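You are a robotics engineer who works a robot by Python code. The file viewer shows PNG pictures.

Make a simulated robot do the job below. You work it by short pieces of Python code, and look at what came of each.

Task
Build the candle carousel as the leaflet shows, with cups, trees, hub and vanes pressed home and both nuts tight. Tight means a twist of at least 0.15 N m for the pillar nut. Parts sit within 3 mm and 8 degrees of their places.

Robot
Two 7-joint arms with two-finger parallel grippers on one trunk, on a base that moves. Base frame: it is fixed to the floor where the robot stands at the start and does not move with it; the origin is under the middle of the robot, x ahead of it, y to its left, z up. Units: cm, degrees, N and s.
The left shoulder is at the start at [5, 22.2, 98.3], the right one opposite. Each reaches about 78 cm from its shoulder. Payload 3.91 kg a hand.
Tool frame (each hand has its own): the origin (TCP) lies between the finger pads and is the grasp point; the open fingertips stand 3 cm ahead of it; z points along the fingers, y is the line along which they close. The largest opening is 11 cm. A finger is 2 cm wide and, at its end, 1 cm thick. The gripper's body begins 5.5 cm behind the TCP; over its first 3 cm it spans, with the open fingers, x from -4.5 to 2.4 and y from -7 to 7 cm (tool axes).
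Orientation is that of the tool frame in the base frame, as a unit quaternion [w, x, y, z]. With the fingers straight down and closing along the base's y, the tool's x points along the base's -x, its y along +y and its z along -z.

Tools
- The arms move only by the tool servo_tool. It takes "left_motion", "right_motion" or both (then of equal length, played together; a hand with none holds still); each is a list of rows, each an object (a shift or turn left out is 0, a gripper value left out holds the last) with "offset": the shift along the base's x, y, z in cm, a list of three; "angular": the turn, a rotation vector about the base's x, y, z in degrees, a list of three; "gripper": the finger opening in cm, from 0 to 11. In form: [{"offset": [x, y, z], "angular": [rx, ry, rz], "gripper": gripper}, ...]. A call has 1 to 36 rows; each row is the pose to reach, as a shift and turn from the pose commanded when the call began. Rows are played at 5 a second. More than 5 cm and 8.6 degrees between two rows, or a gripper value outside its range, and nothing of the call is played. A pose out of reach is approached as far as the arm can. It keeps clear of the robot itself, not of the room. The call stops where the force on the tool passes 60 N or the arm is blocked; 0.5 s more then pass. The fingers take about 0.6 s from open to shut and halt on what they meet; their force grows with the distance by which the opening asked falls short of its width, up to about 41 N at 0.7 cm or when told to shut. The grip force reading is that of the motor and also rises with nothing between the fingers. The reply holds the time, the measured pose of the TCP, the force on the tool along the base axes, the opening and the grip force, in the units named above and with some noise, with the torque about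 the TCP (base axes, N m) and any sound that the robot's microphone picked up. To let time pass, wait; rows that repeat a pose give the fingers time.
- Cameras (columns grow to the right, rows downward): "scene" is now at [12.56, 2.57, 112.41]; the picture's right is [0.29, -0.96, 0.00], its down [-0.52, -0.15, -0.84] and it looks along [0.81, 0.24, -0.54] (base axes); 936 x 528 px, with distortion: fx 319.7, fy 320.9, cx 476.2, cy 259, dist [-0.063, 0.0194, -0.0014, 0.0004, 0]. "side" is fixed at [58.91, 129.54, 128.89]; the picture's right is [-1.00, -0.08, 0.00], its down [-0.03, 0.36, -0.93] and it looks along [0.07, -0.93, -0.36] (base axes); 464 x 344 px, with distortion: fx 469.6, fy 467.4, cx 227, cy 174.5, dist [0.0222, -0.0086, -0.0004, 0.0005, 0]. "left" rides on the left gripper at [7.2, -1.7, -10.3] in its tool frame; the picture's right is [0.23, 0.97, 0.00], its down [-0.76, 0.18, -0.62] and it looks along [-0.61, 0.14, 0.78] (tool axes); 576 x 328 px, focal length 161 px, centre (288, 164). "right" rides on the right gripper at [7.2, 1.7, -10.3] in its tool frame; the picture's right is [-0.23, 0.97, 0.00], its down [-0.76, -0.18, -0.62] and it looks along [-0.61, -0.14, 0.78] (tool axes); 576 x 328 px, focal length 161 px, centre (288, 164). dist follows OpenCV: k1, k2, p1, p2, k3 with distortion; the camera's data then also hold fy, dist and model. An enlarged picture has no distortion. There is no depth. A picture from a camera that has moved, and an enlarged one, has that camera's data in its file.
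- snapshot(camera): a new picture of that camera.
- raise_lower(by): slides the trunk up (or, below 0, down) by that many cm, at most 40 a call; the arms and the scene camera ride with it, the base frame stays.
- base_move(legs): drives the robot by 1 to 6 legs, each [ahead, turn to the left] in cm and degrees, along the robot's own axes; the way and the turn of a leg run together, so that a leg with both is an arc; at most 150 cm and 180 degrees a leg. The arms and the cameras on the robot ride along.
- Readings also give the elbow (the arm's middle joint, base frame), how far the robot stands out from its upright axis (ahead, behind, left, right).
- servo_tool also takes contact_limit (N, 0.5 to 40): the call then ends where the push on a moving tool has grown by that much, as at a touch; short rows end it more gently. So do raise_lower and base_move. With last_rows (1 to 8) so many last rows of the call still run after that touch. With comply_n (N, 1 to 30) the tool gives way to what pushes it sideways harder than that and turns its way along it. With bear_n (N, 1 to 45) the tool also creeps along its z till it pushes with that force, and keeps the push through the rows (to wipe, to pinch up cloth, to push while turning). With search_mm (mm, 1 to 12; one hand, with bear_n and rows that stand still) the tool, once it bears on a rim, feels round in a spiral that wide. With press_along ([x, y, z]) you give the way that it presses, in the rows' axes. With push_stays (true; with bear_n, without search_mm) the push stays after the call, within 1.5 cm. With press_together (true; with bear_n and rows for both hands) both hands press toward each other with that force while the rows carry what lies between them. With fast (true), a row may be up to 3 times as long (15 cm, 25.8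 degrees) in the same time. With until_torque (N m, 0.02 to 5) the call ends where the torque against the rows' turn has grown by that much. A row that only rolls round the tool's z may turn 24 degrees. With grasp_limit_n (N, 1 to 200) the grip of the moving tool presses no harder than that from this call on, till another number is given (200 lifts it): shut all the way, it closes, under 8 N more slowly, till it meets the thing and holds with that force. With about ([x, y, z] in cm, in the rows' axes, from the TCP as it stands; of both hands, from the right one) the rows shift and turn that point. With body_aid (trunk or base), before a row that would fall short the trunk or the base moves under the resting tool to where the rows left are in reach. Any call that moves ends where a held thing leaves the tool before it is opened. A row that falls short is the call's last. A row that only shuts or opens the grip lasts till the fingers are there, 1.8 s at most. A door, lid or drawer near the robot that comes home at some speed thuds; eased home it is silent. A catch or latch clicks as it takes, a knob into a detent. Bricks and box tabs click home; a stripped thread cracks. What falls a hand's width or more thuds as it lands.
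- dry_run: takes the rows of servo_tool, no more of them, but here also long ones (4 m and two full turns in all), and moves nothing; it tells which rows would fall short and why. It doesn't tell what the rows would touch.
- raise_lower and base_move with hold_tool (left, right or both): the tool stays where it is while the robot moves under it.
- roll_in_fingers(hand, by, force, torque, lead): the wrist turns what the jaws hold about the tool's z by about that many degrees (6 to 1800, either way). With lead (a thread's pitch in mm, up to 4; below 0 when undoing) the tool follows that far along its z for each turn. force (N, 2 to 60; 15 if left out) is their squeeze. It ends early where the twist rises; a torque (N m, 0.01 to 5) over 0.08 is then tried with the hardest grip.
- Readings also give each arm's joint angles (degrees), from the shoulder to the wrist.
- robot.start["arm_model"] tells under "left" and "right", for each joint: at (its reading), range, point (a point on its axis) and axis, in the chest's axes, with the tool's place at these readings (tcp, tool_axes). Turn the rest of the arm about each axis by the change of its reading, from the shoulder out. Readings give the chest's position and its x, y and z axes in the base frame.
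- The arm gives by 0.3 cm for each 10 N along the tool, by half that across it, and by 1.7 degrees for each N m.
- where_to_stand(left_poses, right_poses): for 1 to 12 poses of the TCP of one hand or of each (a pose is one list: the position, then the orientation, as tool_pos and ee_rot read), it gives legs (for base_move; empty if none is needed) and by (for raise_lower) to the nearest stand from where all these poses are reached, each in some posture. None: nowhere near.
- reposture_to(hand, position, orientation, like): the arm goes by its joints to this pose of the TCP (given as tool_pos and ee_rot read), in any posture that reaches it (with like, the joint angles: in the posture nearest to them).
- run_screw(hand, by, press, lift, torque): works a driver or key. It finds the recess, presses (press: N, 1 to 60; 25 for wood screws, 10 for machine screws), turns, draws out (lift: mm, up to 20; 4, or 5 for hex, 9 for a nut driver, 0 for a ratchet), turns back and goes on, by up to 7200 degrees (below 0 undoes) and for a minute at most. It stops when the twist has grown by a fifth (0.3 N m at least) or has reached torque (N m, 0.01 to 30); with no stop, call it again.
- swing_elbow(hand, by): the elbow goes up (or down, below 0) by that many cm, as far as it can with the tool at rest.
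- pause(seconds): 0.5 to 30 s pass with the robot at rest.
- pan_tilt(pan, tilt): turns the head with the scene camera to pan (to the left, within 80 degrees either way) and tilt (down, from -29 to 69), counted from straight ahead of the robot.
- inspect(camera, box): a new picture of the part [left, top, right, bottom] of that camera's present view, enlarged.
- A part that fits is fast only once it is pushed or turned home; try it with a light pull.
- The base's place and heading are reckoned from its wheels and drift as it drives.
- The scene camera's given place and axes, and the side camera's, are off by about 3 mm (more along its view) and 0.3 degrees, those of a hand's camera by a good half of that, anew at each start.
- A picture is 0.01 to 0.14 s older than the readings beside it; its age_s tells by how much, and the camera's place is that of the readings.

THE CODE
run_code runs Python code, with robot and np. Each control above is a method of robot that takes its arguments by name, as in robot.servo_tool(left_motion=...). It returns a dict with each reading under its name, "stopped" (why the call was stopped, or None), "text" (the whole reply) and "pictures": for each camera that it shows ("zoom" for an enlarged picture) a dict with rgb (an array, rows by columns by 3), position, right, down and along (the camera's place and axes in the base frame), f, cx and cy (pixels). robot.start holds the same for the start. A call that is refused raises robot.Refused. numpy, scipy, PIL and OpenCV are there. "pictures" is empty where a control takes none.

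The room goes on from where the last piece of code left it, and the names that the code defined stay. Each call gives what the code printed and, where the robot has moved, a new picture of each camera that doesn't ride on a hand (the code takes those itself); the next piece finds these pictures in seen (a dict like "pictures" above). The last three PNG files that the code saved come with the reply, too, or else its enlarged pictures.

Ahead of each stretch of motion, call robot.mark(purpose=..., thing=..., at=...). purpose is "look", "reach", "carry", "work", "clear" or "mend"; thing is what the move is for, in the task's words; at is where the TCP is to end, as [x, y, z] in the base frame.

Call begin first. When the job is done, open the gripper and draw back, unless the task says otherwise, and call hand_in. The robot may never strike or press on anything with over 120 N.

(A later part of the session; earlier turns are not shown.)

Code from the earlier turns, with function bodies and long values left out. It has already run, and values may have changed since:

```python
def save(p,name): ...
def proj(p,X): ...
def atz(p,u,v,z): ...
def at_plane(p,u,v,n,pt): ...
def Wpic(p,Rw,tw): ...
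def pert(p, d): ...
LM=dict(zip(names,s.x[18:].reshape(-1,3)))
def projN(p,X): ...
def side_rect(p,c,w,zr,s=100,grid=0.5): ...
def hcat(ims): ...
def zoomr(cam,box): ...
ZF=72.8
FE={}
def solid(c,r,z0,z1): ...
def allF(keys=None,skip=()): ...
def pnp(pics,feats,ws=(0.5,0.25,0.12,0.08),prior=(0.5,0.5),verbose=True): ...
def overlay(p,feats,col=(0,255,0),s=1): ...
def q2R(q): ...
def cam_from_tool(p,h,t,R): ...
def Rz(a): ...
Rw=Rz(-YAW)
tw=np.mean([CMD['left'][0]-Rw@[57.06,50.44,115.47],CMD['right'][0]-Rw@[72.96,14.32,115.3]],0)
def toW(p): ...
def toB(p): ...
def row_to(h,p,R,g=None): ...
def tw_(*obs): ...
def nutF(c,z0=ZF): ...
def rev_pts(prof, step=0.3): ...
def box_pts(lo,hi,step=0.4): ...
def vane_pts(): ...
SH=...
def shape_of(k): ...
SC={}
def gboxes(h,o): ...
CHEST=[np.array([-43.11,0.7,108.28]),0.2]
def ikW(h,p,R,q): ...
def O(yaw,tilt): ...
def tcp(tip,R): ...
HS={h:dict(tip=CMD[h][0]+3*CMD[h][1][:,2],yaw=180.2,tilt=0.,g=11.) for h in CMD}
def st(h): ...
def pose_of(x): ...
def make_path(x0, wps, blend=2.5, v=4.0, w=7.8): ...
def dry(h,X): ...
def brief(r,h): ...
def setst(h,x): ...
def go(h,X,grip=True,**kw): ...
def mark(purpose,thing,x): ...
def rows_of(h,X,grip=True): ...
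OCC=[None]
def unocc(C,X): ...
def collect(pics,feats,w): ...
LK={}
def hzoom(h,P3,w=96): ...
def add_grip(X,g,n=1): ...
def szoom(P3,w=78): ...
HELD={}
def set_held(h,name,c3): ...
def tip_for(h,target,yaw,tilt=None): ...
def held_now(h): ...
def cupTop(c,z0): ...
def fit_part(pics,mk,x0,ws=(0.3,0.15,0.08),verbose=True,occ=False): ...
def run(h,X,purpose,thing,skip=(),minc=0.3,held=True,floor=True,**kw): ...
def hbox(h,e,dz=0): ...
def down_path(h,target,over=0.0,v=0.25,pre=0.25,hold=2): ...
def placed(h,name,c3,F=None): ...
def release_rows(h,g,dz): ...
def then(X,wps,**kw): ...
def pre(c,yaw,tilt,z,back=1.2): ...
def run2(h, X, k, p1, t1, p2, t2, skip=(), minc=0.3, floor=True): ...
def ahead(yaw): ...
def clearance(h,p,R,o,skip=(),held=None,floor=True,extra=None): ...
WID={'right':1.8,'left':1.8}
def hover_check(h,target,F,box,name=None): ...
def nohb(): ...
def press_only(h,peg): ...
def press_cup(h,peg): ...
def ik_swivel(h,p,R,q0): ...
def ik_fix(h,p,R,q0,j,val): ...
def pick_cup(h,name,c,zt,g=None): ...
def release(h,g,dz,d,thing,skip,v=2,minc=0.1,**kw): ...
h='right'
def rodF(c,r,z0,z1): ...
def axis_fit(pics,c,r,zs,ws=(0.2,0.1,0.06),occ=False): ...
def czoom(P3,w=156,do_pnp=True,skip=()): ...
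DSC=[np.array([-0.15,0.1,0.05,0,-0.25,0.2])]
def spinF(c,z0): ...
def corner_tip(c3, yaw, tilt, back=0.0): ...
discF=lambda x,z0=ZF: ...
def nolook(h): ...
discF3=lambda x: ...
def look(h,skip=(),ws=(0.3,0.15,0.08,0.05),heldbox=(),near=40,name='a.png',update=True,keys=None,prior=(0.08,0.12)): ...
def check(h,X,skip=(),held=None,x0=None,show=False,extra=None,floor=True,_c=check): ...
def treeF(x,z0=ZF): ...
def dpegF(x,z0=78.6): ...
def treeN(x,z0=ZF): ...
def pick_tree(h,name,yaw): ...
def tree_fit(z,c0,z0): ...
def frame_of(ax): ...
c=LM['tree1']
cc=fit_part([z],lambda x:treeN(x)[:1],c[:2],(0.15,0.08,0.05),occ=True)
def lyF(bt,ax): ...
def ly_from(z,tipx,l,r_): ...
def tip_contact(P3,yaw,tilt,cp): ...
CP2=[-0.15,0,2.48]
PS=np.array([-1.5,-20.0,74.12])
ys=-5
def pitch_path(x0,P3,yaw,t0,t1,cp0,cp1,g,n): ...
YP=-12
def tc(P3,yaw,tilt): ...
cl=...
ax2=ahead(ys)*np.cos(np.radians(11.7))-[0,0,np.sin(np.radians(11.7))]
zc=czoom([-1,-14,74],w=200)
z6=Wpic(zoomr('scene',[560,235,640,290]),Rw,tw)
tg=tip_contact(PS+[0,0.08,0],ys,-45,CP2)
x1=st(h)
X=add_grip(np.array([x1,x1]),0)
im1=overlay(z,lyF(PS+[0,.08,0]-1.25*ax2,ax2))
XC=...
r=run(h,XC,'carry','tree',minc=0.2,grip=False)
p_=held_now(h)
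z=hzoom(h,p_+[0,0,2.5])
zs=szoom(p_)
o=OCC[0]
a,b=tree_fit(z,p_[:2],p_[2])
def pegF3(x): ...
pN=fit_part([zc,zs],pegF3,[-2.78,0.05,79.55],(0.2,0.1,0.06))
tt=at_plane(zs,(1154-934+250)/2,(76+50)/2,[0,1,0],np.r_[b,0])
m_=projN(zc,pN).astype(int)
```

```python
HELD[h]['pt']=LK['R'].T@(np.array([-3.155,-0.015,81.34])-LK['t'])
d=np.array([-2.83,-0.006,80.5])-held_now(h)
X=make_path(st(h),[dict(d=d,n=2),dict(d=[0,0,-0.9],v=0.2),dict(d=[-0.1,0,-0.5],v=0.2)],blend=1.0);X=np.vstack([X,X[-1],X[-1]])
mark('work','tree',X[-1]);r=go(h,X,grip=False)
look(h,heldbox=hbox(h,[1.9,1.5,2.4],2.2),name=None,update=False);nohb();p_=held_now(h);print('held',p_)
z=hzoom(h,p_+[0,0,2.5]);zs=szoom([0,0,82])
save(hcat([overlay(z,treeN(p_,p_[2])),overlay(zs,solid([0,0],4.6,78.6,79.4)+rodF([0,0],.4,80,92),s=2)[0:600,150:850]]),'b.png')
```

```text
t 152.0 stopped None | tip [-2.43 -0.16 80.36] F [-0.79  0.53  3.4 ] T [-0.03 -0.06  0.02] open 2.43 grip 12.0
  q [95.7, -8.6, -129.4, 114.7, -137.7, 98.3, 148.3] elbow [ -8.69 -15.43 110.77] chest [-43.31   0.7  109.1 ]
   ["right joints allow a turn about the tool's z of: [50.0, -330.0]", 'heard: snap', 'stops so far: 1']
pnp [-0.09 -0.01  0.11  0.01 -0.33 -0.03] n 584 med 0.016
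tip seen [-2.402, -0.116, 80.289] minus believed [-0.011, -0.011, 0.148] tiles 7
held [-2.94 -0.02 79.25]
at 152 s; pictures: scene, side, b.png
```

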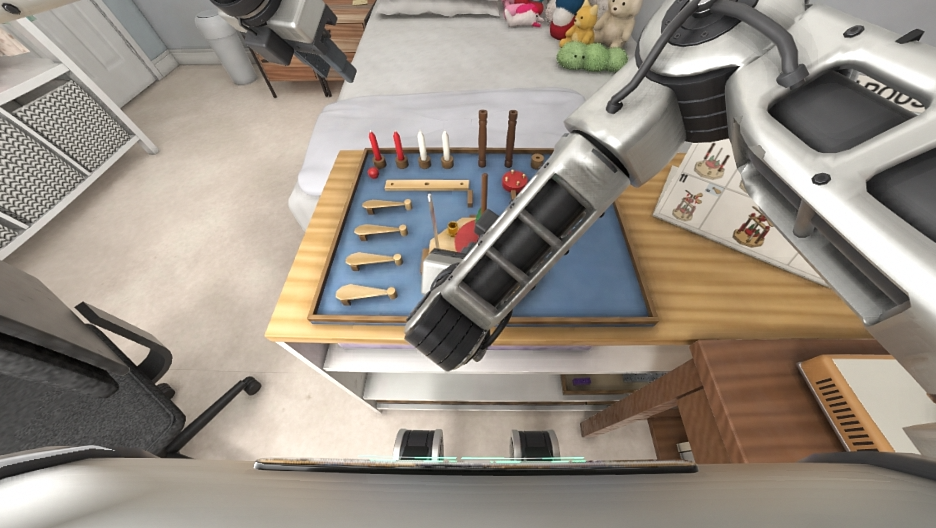

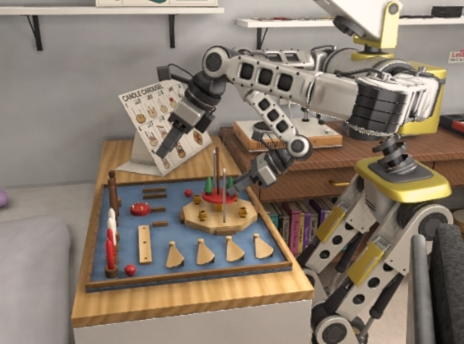

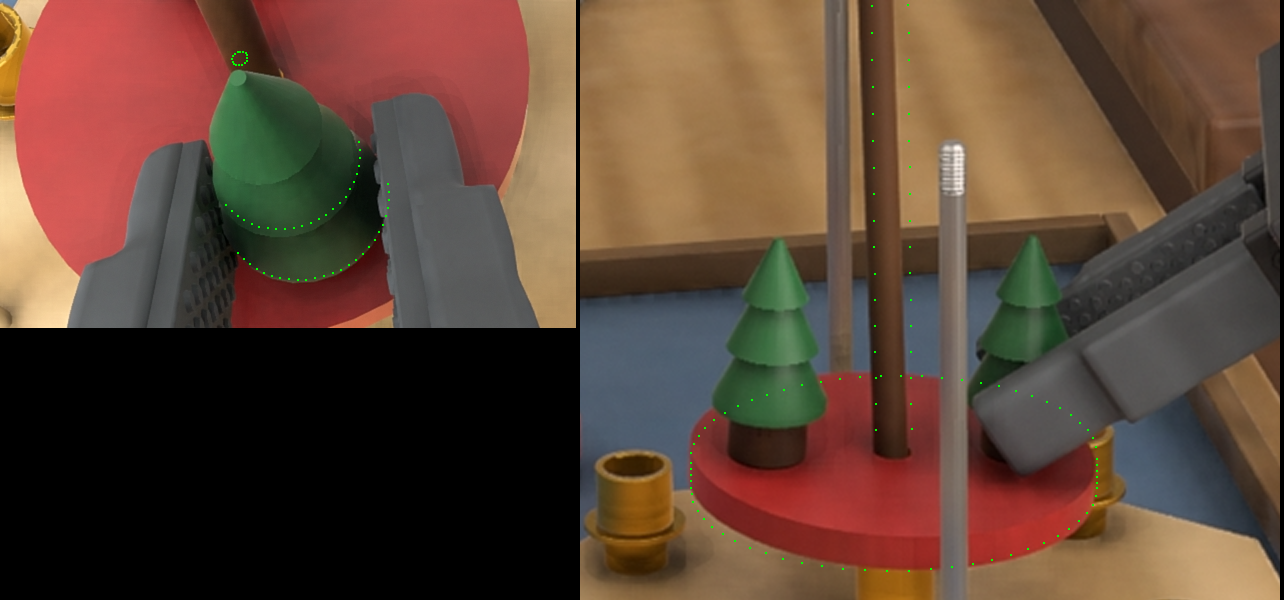

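```python
placed(h,'tree2',[-2.9,0,79.4]);SC['spin']=SH['spin']+[0,0,74.8]
x0=st(h);x0[2]+=0.15;x1=x0.copy();x1[5]=3.6
X=then(np.array([x0,x1,x1]),[dict(d=[-1.8,0.4,2.5],v=1.5),dict(d=[-0.7,0,3.5],v=2.5,tilt=52)],blend=1.5)
r=run(h,X,'clear','tree',skip=('disc',),minc=0.0,grasp_limit_n=200)
def edge_tip(c3,yaw,tilt,xe=-0.6): return np.array(c3,float)-O(yaw,tilt)@np.array([xe,0,0])
WID[h]=1.8
c=LM['pil2'];tgp=edge_tip(np.r_[c[:2],83.0],12,35)
X=make_path(st(h),[dict(tip=[-4.5,-3,96],yaw=-3,tilt=42),dict(tip=[8,-9,96],yaw=8,tilt=35),dict(tip=tgp-6*ahead(12)+[0,0,4],yaw=12,g=3.4),dict(tip=tgp-2.8*ahead(12)+[0,0,1.2],v=2)])
r=run(h,X,'reach','pillar',minc=0.7)
look(h,name='a.png');z=hzoom(h,np.r_[c[:2],85.8])
pilTop=lambda x,zt=85.8:[('circ',[x[0],x[1],zt],0.35,'all'),('circ',[x[0],x[1],zt],0.9,'far')]
cc=fit_part([z],pilTop,c[:2],(0.15,0.08,0.04),occ=True);print(c)
zs=szoom([0,0,83],100);zc=czoom([0,0,84])
save(hcat([overlay(z,pilTop(cc)),overlay(zs,solid([0,0],4.6,78.6,79.4)+rodF([0,0],.4,80,92),s=1.5),overlay(zc,rodF([0,0],.4,80,92))[:,250:700]]),'b.png')
```

```text
8 rows; tight (cm,row): {('finger', 'tree2'): (-0.05, 1)}
Traceback (most recent call last):
  File "code88", line 5, in <module>
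    r=run(h,X,'clear','tree',skip=('disc',),minc=0.0,grasp_limit_n=200)
  File "code37", line 4, in run
    assert min(a[0] for a in o)>=minc,'too tight'
           ^^^^^^^^^^^^^^^^^^^^^^^^^^
AssertionError: too tight
at 152 s; pictures: none, as the robot has not moved
```

```python
r=run(h,X,'clear','tree',skip=('disc',),minc=-0.1)
def edge_tip(c3,yaw,tilt,xe=-0.6): return np.array(c3,float)-O(yaw,tilt)@np.array([xe,0,0])
WID[h]=1.8
c=LM['pil2'];tgp=edge_tip(np.r_[c[:2],83.0],12,35)
X=make_path(st(h),[dict(tip=[-4.5,-3,96],yaw=-3,tilt=42),dict(tip=[8,-9,96],yaw=8,tilt=35),dict(tip=tgp-6*ahead(12)+[0,0,4],yaw=12,g=3.4),dict(tip=tgp-2.8*ahead(12)+[0,0,1.2],v=2)])
r=run(h,X,'reach','pillar',minc=0.7,grasp_limit_n=200)
look(h,name='a.png');z=hzoom(h,np.r_[c[:2],85.8])
pilTop=lambda x,zt=85.8:[('circ',[x[0],x[1],zt],0.35,'all'),('circ',[x[0],x[1],zt],0.9,'far')]
cc=fit_part([z],pilTop,c[:2],(0.15,0.08,0.04),occ=True);print(c)
zs=szoom([0,0,83],100);zc=czoom([0,0,84])
save(hcat([overlay(z,pilTop(cc)),overlay(zs,solid([0,0],4.6,78.6,79.4)+rodF([0,0],.4,80,92),s=1.5),overlay(zc,rodF([0,0],.4,80,92))[:,250:700]]),'b.png')
```

```text
8 rows; tight (cm,row): {('finger', 'tree2'): (-0.05, 1)}
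t 154.0 stopped None | tip [-5.07  0.14 86.25] F [ 0.61 -0.06  0.2 ] T [ 0.01 -0.    0.01] open 3.63 grip 0.1
  q [102.1, -4.0, -117.1, 123.1, -127.6, 101.6, 143.9] elbow [ -9.03 -17.52 114.2 ] chest [-43.28   0.7  109.1 ]
   ["right joints allow a turn about the tool's z of: [40.0, -140.0]", 'stops so far: 1']
15 rows; tight (cm,row): {('finger', 'pil2'): (1.38, 15)}
t 157.4 stopped None | tip [25.25 -6.5  84.69] F [0.37 0.21 0.1 ] T [ 0.   -0.02  0.  ] open 3.45 grip 0.0
  q [92.5, 14.4, -108.4, 59.7, -103.1, 47.9, 44.2] elbow [ -8.59 -26.81 109.42] chest [-43.13   0.69 108.57]
   ["right joints allow a turn about the tool's z of: [130.0, -210.0]", 'stops so far: 1']
pnp [-0.07  0.01  0.07  0.05 -0.29 -0.57] n 382 med 0.012
tip seen [25.264, -6.457, 84.617] minus believed [0.03, 0.016, 0.073] tiles 4
fit [27.482, -6.003] n 61 med 0.004
[27.49 -5.99 85.81]
pnp [-0.19 -0.13 -0.04  0.1  -0.06  0.08] n 317 med 0.016
at 157 s; pictures: scene, side, a.png, b.png
```

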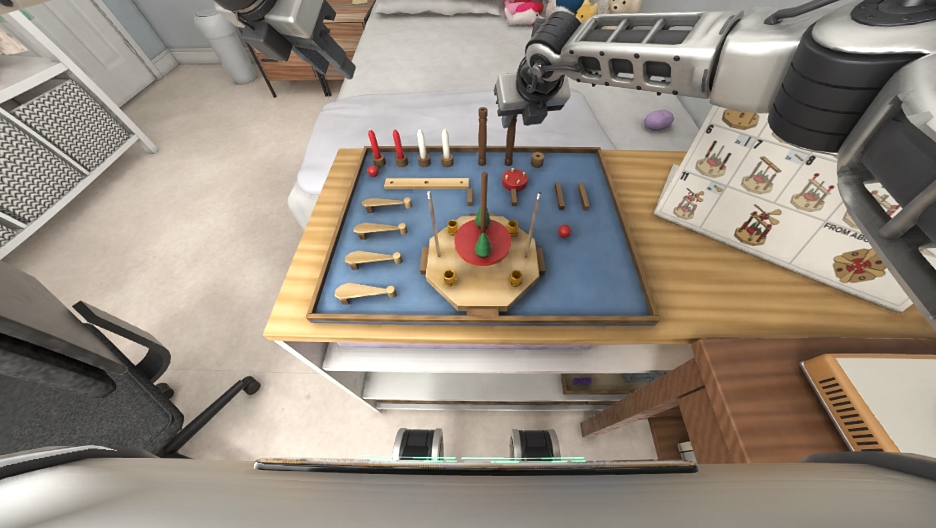

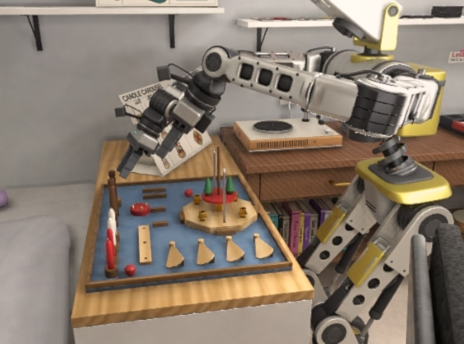

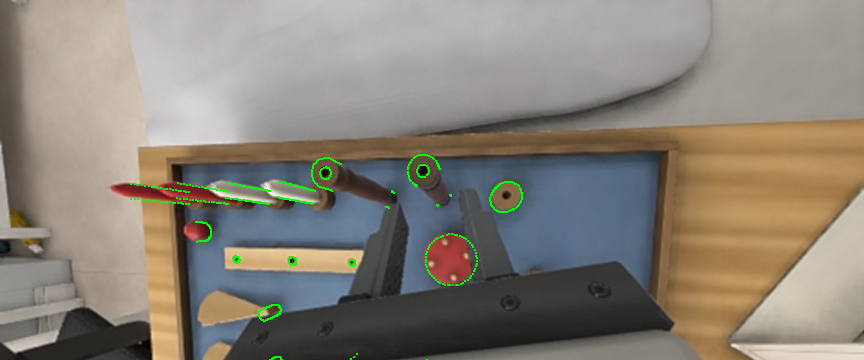

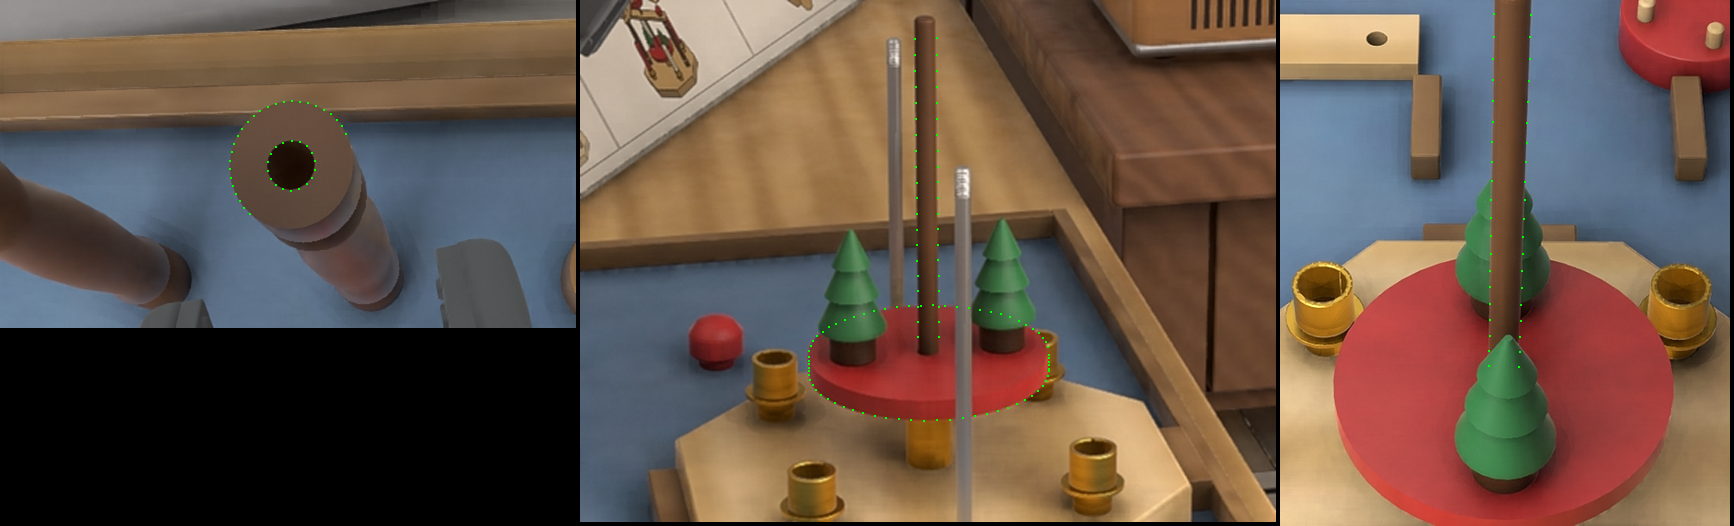

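```python
FE['disc']=[('circ',[0,0,79.4],4.6,'far')]
def pick_pillar(h,name,cc,yaw,tilt):
    tgp=edge_tip(np.r_[cc[:2],83.0],yaw,tilt)
    X=make_path(st(h),[dict(tip=tgp,v=1.1,g=2.8)],blend=1.5);X=add_grip(np.vstack([X,X[-1]]),0)
    r=run(h,X,'reach','pillar',skip=(name,),minc=0.5,grasp_limit_n=28);HS[h]['g']=0.
    look(h,skip=(name,),name=None);z=hzoom(h,np.r_[cc[:2],85.8])
    c2=fit_part([z],pilTop,cc[:2],(0.15,0.08,0.04),occ=True)
    zs=szoom(np.r_[cc[:2],80],110);zc=czoom(np.r_[cc[:2],79],do_pnp=False)
    F=[('cyl',LM[name],0.9,72.9,85.7)]
    save(hcat([overlay(z,pilTop(c2)),overlay(zs,F,s=1.5)[:,200:500],overlay(zc,F)[:,300:650]]),'b.png');return c2
c2=pick_pillar(h,'pil2',cc,12,35)
```

```text
7 rows; tight (cm,row): {}
t 159.6 stopped None | tip [27.85 -6.   83.25] F [ 0.46 -0.23  0.1 ] T [0.01 0.01 0.  ] open 1.58 grip 24.3
  q [88.5, 8.1, -106.0, 45.2, -98.6, 46.6, 34.0] elbow [ -8.53 -23.27 107.57] chest [-43.13   0.7  108.57]
   ["right joints allow a turn about the tool's z of: [140.0, -200.0]", 'stops so far: 1']
pnp [-0.15 -0.04  0.02  0.1  -0.28 -0.27] n 319 med 0.016
tip seen [27.895, -5.916, 83.377] minus believed [-0.068, -0.016, 0.032] tiles 6
fit [27.469, -5.99] n 56 med 0.003
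at 160 s; pictures: scene, side, b.png
```

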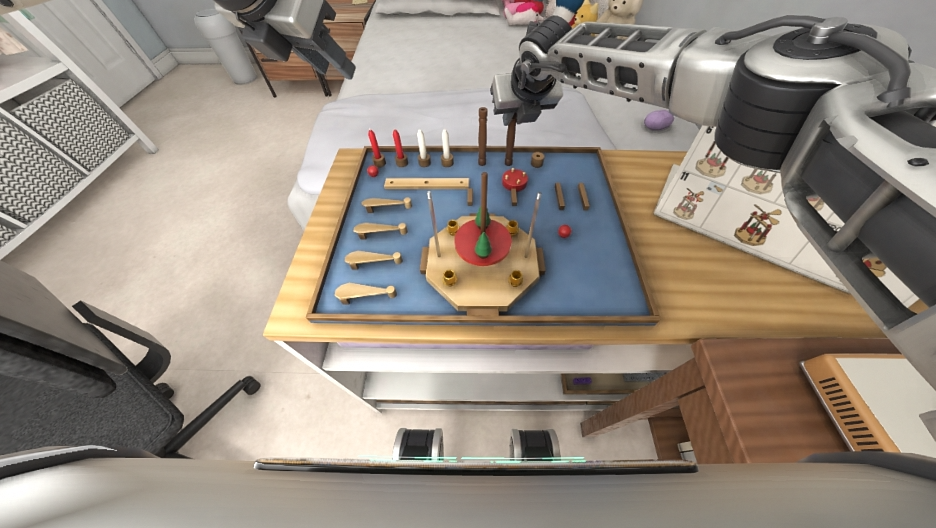

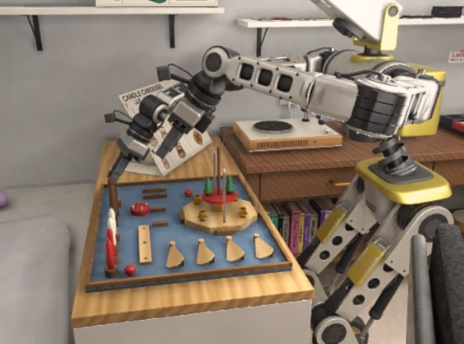

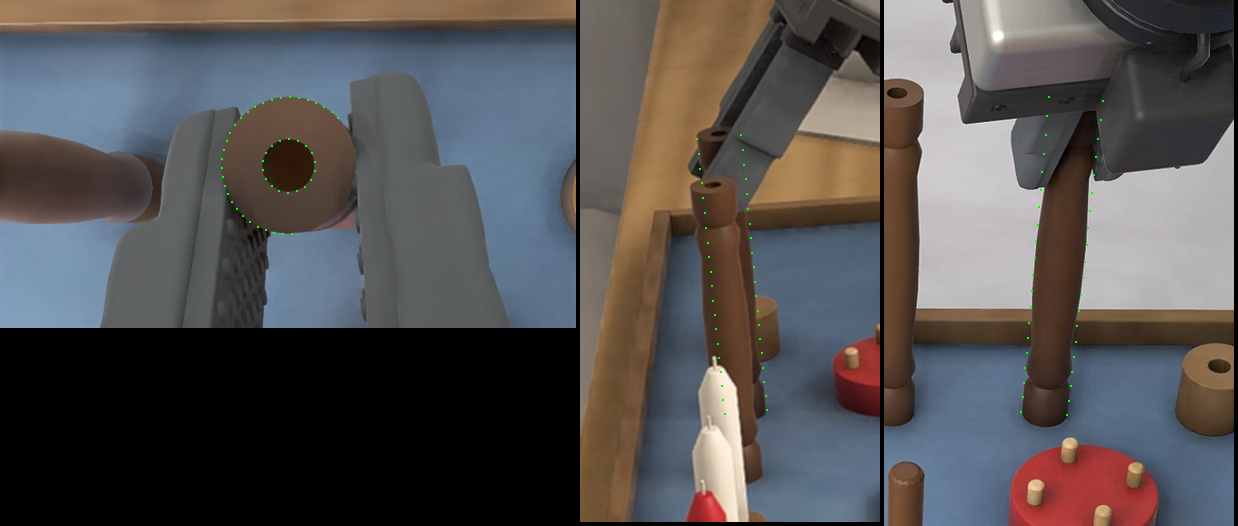

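```python
set_held(h,'pil2',np.r_[c2,ZF])
tg=tip_for(h,[0,-7.5,90.05],12)
X=make_path(st(h),[dict(d=[0,0,3.0],v=1.8),dict(tip=tip_for(h,[14,-7.5,90],12)),dict(tip=tg+[2.0,0,1.5],v=3.5),dict(tip=tg,v=1.2)])
r=run(h,X,'carry','pillar',minc=0.3)
def foot_check(h,rod,mk,zc_at=None):
    look(h,name=None,heldbox=hbox(h,[1.2,1.2,1.2],11));p_=held_now(h);print('held',p_)
    zc=czoom(np.r_[rod,89.5]);zs=szoom(np.r_[rod,89.5]);OCC[0]=None
    rr=fit_part([zc,zs],lambda x:[('cyl',x,0.3,85.5,88.3)],rod,(0.15,0.08,0.05))
    ff=fit_part([zc,zs],lambda x:mk(x,p_[2]),p_[:2],(0.3,0.15,0.06))
    F=mk(ff,p_[2])+[('cyl',rr,0.3,85.5,89.3)];m=projN(zc,np.r_[rod,89.5]).astype(int)
    save(hcat([overlay(zc,F,s=2)[2*m[1]-260:2*m[1]+200,2*m[0]-200:2*m[0]+200],overlay(zs,F,s=3)[300:760,500:900]]),'b.png')
    print('foot minus rod',np.round(ff-rr,3).tolist());return ff-rr,p_
pilFoot=lambda x,z0:[('cyl',x,0.9,z0+.1,z0+1.1)]
e,p_=foot_check(h,[0,-7.5],pilFoot)
```

```text
held at (tool) [-6.46 -0.01 11.38]
15 rows; tight (cm,row): {('held', 'rodR'): (0.72, 14)}
t 162.9 stopped None | tip [  0.33  -7.48 100.62] F [-0.45 -0.5  -0.1 ] T [ 0.02 -0.01  0.01] open 1.56 grip 23.0
  q [120.9, 38.5, -101.1, 126.0, -100.1, 74.3, 79.2] elbow [-16.73 -38.59 121.03] chest [-43.22   0.68 108.92]
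   ["right joints allow a turn about the tool's z of: [90.0, -250.0]", 'stops so far: 1']
pnp [-0.03 -0.01  0.01  0.02 -0.07 -0.36] n 642 med 0.026
tip seen [0.482, -7.421, 100.632] minus believed [0.006, -0.014, 0.008] tiles 6
held [ 0.02 -7.51 90.06]
pnp [-0.12 -0.19 -0.    0.13 -0.    0.14] n 230 med 0.01
fit [-0.01, -7.493] n 75 med 0.009
fit [0.056, -7.385] n 27 med 0.014
foot minus rod [0.066, 0.108]
at 163 s; pictures: scene, side, b.png
```

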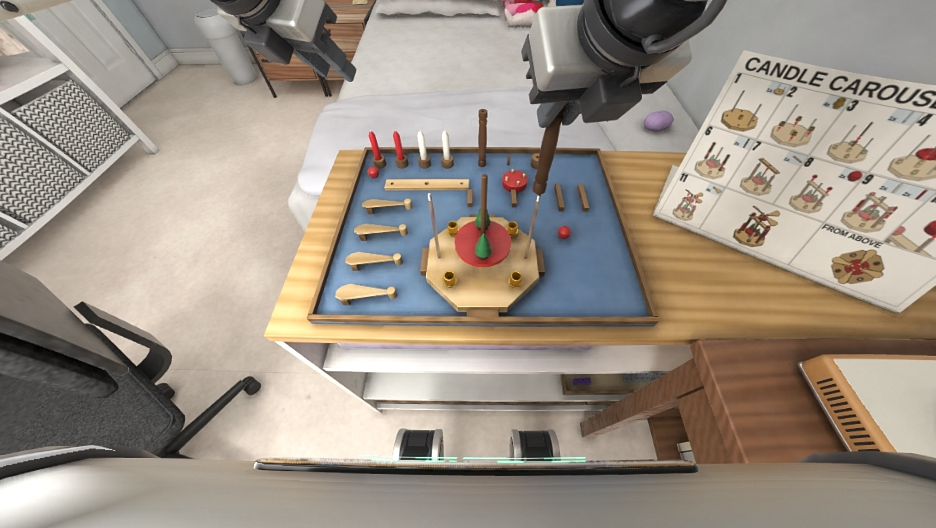

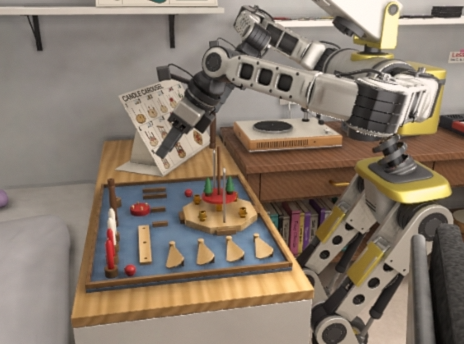

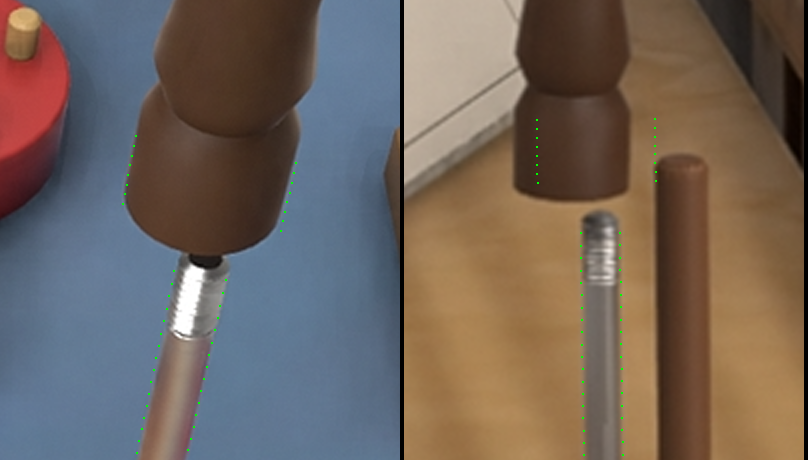

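```python
def pil_measure(h,rod,g0):
    p_=held_now(h)
    zc=czoom(np.r_[rod,91]);zs=szoom(np.r_[rod,93.5]);OCC[0]=None
    rr=fit_part([zc,zs],lambda x:[('cyl',x,0.3,87.0,88.3)],rod,(0.15,0.08,0.05))
    ff=fit_part([zc,zs],lambda x:pilFoot(x,p_[2]),g0,(0.3,0.15,0.06))
    mm=fit_part([zc,zs],lambda x:[('cyl',x,0.895,p_[2]+5.8,p_[2]+7.2)],(np.array(g0)+p_[:2])/2,(0.3,0.15,0.06))
    z=hzoom(h,p_+[0,0,13]);tt=fit_part([z],lambda x:pilTop(x,p_[2]+13),p_[:2],(0.3,0.15,0.05))
    F=pilFoot(ff,p_[2])+[('cyl',rr,0.3,85.5,89.3),('circ',np.r_[ff,p_[2]],0.9,'near'),('cyl',mm,0.895,p_[2]+5.8,p_[2]+7.2)];m=projN(zc,np.r_[rod,89.5]).astype(int)
    save(hcat([overlay(zc,F,s=1.5)[:,500:900],overlay(zs,F,s=2)[:,300:650],overlay(z,pilTop(tt,p_[2]+13))]),'b.png')
    return rr,ff,mm,tt
rr,ff,mm,tt=pil_measure(h,[0,-7.5],[0.45,-7.45])
zp=czoom([27.5,-6,75],do_pnp=False);save(side_rect(zp,[27.49,-5.99],1.5,(72,78),80),'a.png')
```

```text
pnp [-0.12 -0.19  0.    0.13 -0.    0.15] n 182 med 0.009
fit [-0.01, -7.495] n 57 med 0.014
fit [0.407, -7.463] n 48 med 0.014
fit [0.25, -7.525] n 61 med 0.01
fit [0.033, -7.502] n 61 med 0.004
at 163 s; pictures: b.png, a.png
```

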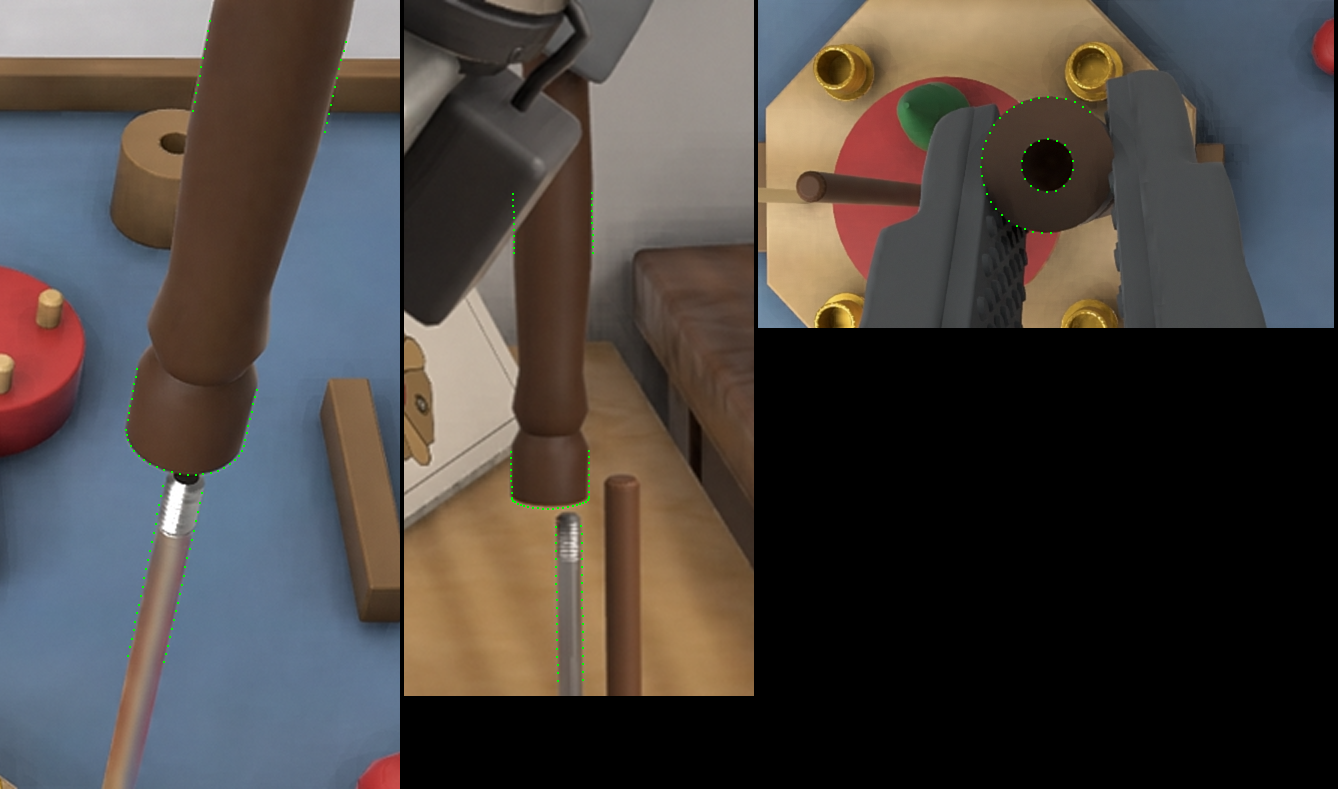

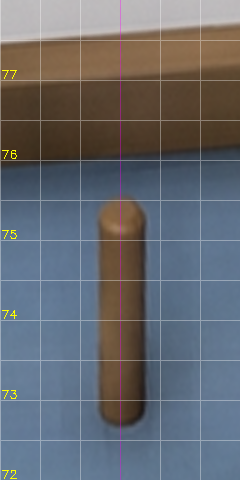

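```python
def pil_insert(h,rod,rr,ff,tt):
    p_=held_now(h);sl=(ff-tt)/12.4;foot=ff+0.6*sl
    HELD[h]['pt']=LK['R'].T@(np.r_[foot,p_[2]]-LK['t'])
    yaw=HS[h]['yaw'];dt=-np.degrees(sl@ahead(yaw)[:2]);tl=HS[h]['tilt']+dt;print('dtilt',dt,'side lean',np.degrees(sl@ahead(yaw+90)[:2]))
    # use the believed orientation for a relative move
    f0=HS[h]['tip']+O(yaw,HS[h]['tilt'])@(HELD[h]['pt']-[0,0,3]);corr=np.r_[foot,p_[2]]-f0
    t1=tip_for(h,np.r_[rr,89.95]-corr,yaw,tl)
    X=make_path(st(h),[dict(tip=t1,tilt=tl,n=2.5),dict(d=[0,0,-1.3],v=0.22),dict(d=[0,0,-13.15],v=1.0),dict(d=[0,0,-1.3],v=0.16)],blend=1.0)
    r=run(h,X,'carry','pillar',held=False,minc=0.4,grip=False,contact_limit=5)
    look(h,name=None,heldbox=hbox(h,[1.2,1.2,1.2],11));p_=held_now(h);print('held',p_)
    zs=szoom(np.r_[rod,82],110);save(overlay(zs,[('cyl',rod,0.9,74.9,87.7),('circ',np.r_[rod,74.8],0.9,'near')],s=2)[:,200:750],'b.png');return r
r=pil_insert(h,[0,-7.5],rr,ff,tt)
```

```text
dtilt -1.7271633605631793 side lean -0.18022154985133257
31 rows; tight (cm,row): {('finger', 'rodR'): (0.57, 19)}
t 171.9 stopped stopped in row 30 (right hand): the force on the tool changed by as much as was asked; the commanded pose now lies on the row's line, as far along as the tool got | tip [ 0.33 -7.49 85.32] F [-0.63 -0.03  0.4 ] T [-0.03  0.02  0.01] open 1.52 grip 22.5
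  q [103.2, 34.7, -115.3, 127.6, -128.0, 67.2, 92.9] elbow [-13.16 -36.93 113.56] chest [-43.22   0.68 108.87]
   ["right joints allow a turn about the tool's z of: [130.0, -290.0]", 'stops so far: 1', "stopped in row 30 (right hand): the force on the tool changed by as much as was asked; the commanded pose now lies on the row's line, as far along as the tool got"]
pnp [ 0.01  0.07 -0.06  0.04 -0.2  -0.26] n 448 med 0.022
tip seen [0.397, -7.412, 85.267] minus believed [0.069, 0.077, -0.055] tiles 7
held [ 0.05 -7.51 74.7 ]
at 172 s; pictures: scene, side, b.png
```

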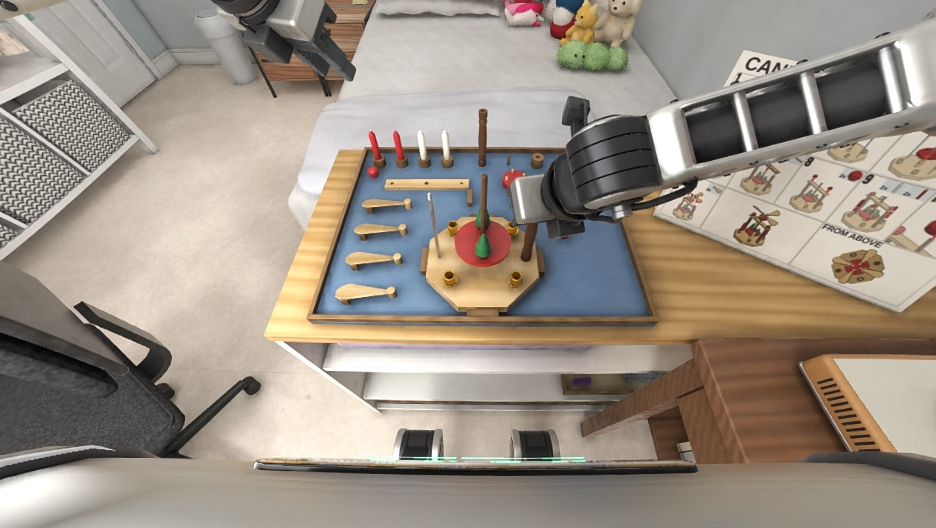

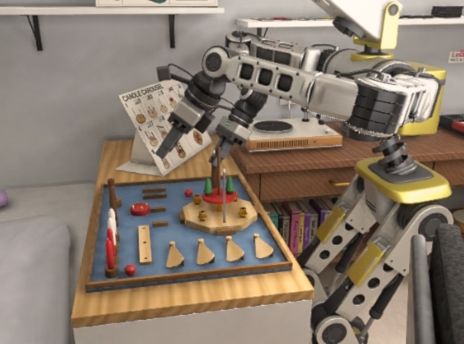

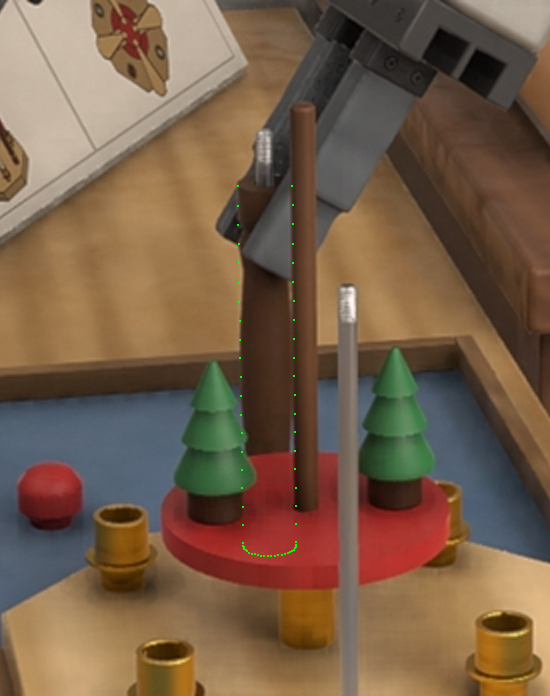

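```python
placed(h,'pil2',[0,-7.5,74.8],[('cyl',[0,-7.5],0.9,74.9,75.9),('cyl',[0,-7.5],0.9,86.7,87.7)]);FE['rodR']=[('cyl',[0,-7.5],0.3,87.9,88.4)]
x1=st(h);x1[5]=3.2
X=then(np.array([x1,x1]),[dict(d=[-0.6,-0.2,6.5],v=2.5),dict(tip=[3,-8,95.5],tilt=20),dict(tip=[9.5,-7,95],yaw=17,tilt=0,g=3.6)],blend=2)
r=run(h,X,'clear','pillar',minc=0.3,grasp_limit_n=200)
b0=(np.array(r['robot x, y, heading']),np.array(r['chest position']),np.array(r['chest axes']));print(b0)
for hh in('left','right'):print(hh,HS[hh])
```

```text
11 rows; tight (cm,row): {('finger', 'pil2'): (-0.0, 1)}
Traceback (most recent call last):
  File "code94", line 5, in <module>
    r=run(h,X,'clear','pillar',minc=0.3,grasp_limit_n=200)
  File "code37", line 4, in run
    assert min(a[0] for a in o)>=minc,'too tight'
           ^^^^^^^^^^^^^^^^^^^^^^^^^^
AssertionError: too tight
at 172 s; pictures: none, as the robot has not moved
```

```python
def run(h,X,purpose,thing,skip=(),minc=0.3,held=True,floor=True,first=0,**kw):
    o=check(h,X,skip=skip,held=HELD[h]['cloud'] if (held and h in HELD) else None,floor=floor)
    assert min(a[0] for a in o[first:])>=minc,'too tight'
    r=robot.dry_run(**{h+'_motion':rows_of(h,X)})
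    assert 'every row is in reach' in r['text'],r['text']
    mark(purpose,thing,X[-1]);return go(h,X,**kw)
r=run(h,X,'clear','pillar',minc=0.3,first=1,grasp_limit_n=200)
b0=(np.array(r['robot x, y, heading']),np.array(r['chest position']),np.array(r['chest axes']))
B0={hh:(np.array(r[hh+'_tool_pos']),q2R(r[hh+'_ee_rot'])) for hh in('left','right')}
robot.mark(purpose='reach',thing='pillar',at=[round(float(a),1) for a in toB([17,4,101.5])])
r=robot.base_move(legs=[[0,-17]]);brief(r,'left');brief(r,'right');print(b0[0],r['robot x, y, heading'])
```

```text
11 rows; tight (cm,row): {('finger', 'pil2'): (-0.0, 1)}
t 175.0 stopped None | tip [ 9.26 -7.07 94.98] F [-0.6  -0.67  0.4 ] T [-0.03  0.02 -0.02] open 3.54 grip 0.1
  q [107.1, 16.8, -102.7, 69.8, -72.2, 89.0, 34.1] elbow [-10.12 -28.16 117.29] chest [-43.22   0.68 108.96]
   ["right joints allow a turn about the tool's z of: [140.0, -200.0]", 'stops so far: 1']
t 176.5 stopped None | tip [18.36  2.76 98.94] F [-0.11  0.34  0.6 ] T [-0.01 -0.03 -0.01] open 3.57 grip 0.1
  q [98.9, 49.9, -87.3, 95.1, -97.8, 67.0, 25.5] elbow [ -6.05  35.11 112.24] chest [-43.21   0.69 108.96]
   ['stops so far: 1']
t 176.5 stopped None | tip [  4.69 -22.18  95.  ] F [-0.54 -0.47 -0.8 ] T [-0.   -0.01 -0.01] open 3.54 grip 0.1
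  q [107.1, 16.8, -102.7, 69.7, -72.2, 88.9, 34.1] elbow [-20.21 -36.58 117.19] chest [-43.21   0.69 108.96]
   ['stops so far: 1']
[27.79  4.96 15.5 ] [27.96, 4.92, -1.6]
at 176 s; pictures: scene, side
```

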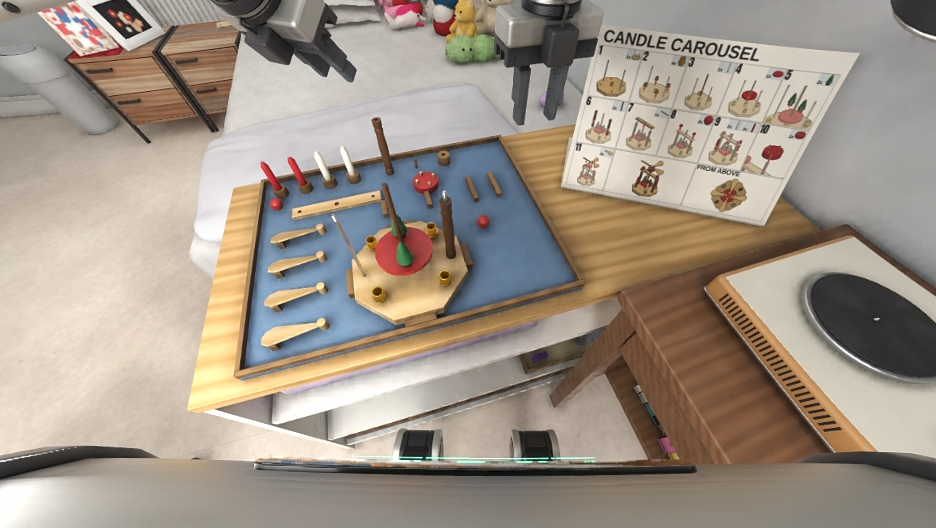

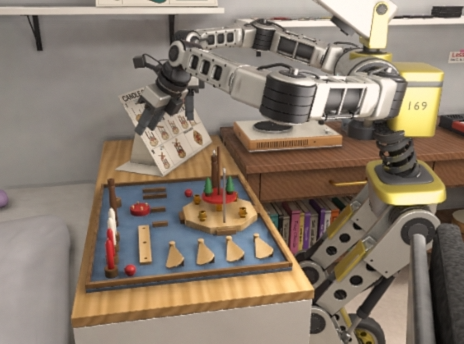

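```python
dpsi=np.degrees(np.arctan2(r['chest axes'][0][1],r['chest axes'][0][0]))-np.degrees(np.arctan2(b0[2][0][1],b0[2][0][0]));print(dpsi)
cW=toW(r['chest position']);RT=r
for hh in('left','right'):
    s=HS[hh];s['tip']=np.r_[(Rz(dpsi)@(s['tip']-cW)+cW)[:2],s['tip'][2]];s['yaw']+=dpsi
CHEST[1]+=dpsi
OCC[0]=None
DSC[0]=np.r_[Rz(dpsi)@(DSC[0][:3]+[-0.13,-0.13,0]),Rz(dpsi)@(DSC[0][3:]+[0.07,-0.02,0.13])]
full=pert(Wpic(robot.snapshot(camera='scene')['pictures']['scene'],Rw,tw),DSC[0])
pics=[]
for P3 in([0,0,78],[3,18,74],[24,16,76],[22,-5,76]):
    m=proj(full,P3);pics.append(pert(Wpic(zoomr('scene',[m[0]-78,m[1]-44,m[0]+78,m[1]+44]),Rw,tw),DSC[0]))
dS,_=pnp(pics,allF(),ws=(0.8,0.4,0.2,0.1,0.06),prior=(0.3,0.3))
E={}
for hh in('left','right'):
    look(hh,ws=(0.8,0.4,0.2,0.1,0.06),update=False,prior=(0.3,0.3),name=hh+'.png');E[hh]=LK['err']
    print(hh,HS[hh],toW(RT[hh+'_tool_pos'])+3*(Rw@q2R(RT[hh+'_ee_rot']))[:,2])
```

```text
-17.211048535649592
pnp [-0.04  0.06  0.04  0.06  0.01  0.11] n 1041 med 0.017
pnp [ 0.06  0.14 -0.13  0.06  0.17  0.04] n 368 med 0.015
tip seen [18.419, 3.021, 98.871] minus believed [0.017, 0.156, -0.129] tiles 3
left {'tip': array([18.4 ,  2.87, 99.  ]), 'yaw': np.float64(-39.211048535649596), 'tilt': 35.0, 'g': 3.599999999999999} [18.36  2.76 98.94]
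pnp [-0.01  0.27 -0.02 -0.07 -0.07  0.11] n 430 med 0.023
tip seen [4.867, -22.016, 94.964] minus believed [0.004, 0.237, -0.036] tiles 6
right {'tip': array([  4.86, -22.25,  95.  ]), 'yaw': np.float64(-0.21104853564959214), 'tilt': 0.0, 'g': 3.599999999999999} [  4.69 -22.18  95.  ]
at 176 s; pictures: left.png, right.png
```

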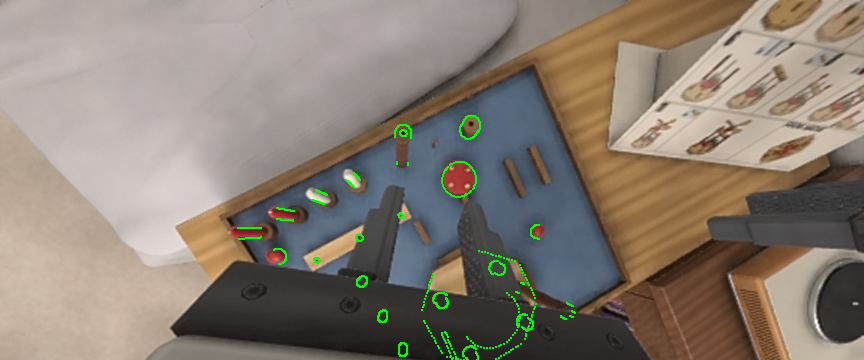

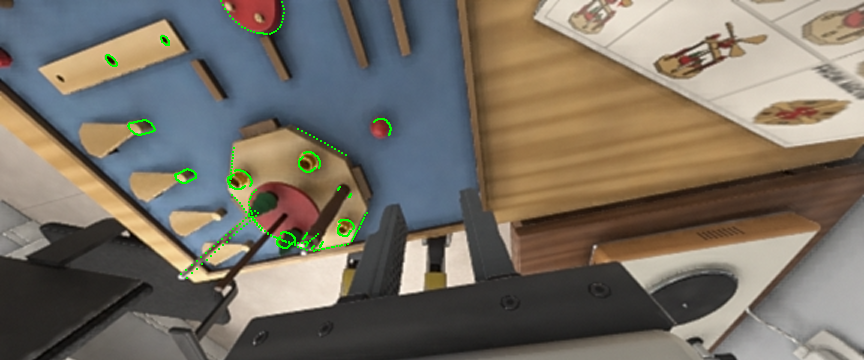

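```python
cB=np.array(RT['chest position']);YAW=15.17;Rw=Rz(-YAW);tw=cW+np.array([0.05,0.09,0.03])-Rw@cB
DSC[0]=DSC[0]+np.r_[-0.09,-0.05,0,0.06,0.01,-0.02];CHEST[0]=toW(cB);CHEST[1]+=0.13
for hh in('left','right'):HS[hh]['tip']=HS[hh]['tip']+E[hh];HS[hh]['yaw']+=0.13
h='left';WID[h]=1.8
c=LM['pil1'];tgp=edge_tip(np.r_[c[:2],83.0],-25,27)
X=make_path(st(h),[dict(tip=tgp-4.5*ahead(-25)+[0,0,5],yaw=-25,tilt=27,g=3.2),dict(tip=tgp-2.6*ahead(-25)+[0,0,1.5],v=2)])
r=run(h,X,'reach','pillar',minc=0.7)
look(h,name='a.png');z=hzoom(h,np.r_[c[:2],85.8])
cc=fit_part([z],pilTop,c[:2],(0.15,0.08,0.04),occ=True);print(c)
assert np.linalg.norm(cc-c[:2])<0.1
c2=pick_pillar(h,'pil1',cc,-25,27)
```

```text
8 rows; tight (cm,row): {('finger', 'pil1'): (1.1, 8)}
t 178.7 stopped None | tip [25.65  0.7  84.79] F [-0.16  0.56 -0.1 ] T [ 0.04  0.02 -0.02] open 3.24 grip 0.1
  q [86.3, 31.7, -92.7, 66.8, -104.9, 60.9, 31.4] elbow [ -2.65  26.25 107.25] chest [-43.17   0.76 108.99]
   ["left joints allow a turn about the tool's z of: [200.0, -140.0]", 'stops so far: 1']
pnp [-0.03 -0.14 -0.    0.12 -0.07 -0.  ] n 307 med 0.011
tip seen [25.595, 0.767, 84.765] minus believed [-0.008, -0.11, -0.007] tiles 5
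fit [27.478, 0.003] n 66 med 0.005
[27.48  0.   85.81]
7 rows; tight (cm,row): {}
t 180.8 stopped None | tip [28.   -0.18 83.36] F [ 0.41  1.13 -0.3 ] T [0.02 0.   0.01] open 1.53 grip 25.6
  q [84.4, 25.7, -91.7, 54.8, -102.9, 58.8, 24.9] elbow [ -2.34  23.47 106.06] chest [-43.17   0.76 108.99]
   ["left joints allow a turn about the tool's z of: [190.0, -150.0]", 'stops so far: 1']
pnp [ 0.17 -0.28  0.2   0.83  0.38  0.04] n 184 med 0.008
tip seen [28.034, -0.288, 83.462] minus believed [0.071, -0.064, 0.19] tiles 5
fit [27.511, -0.082] n 47 med 0.003
at 181 s; pictures: scene, side, a.png, b.png
```

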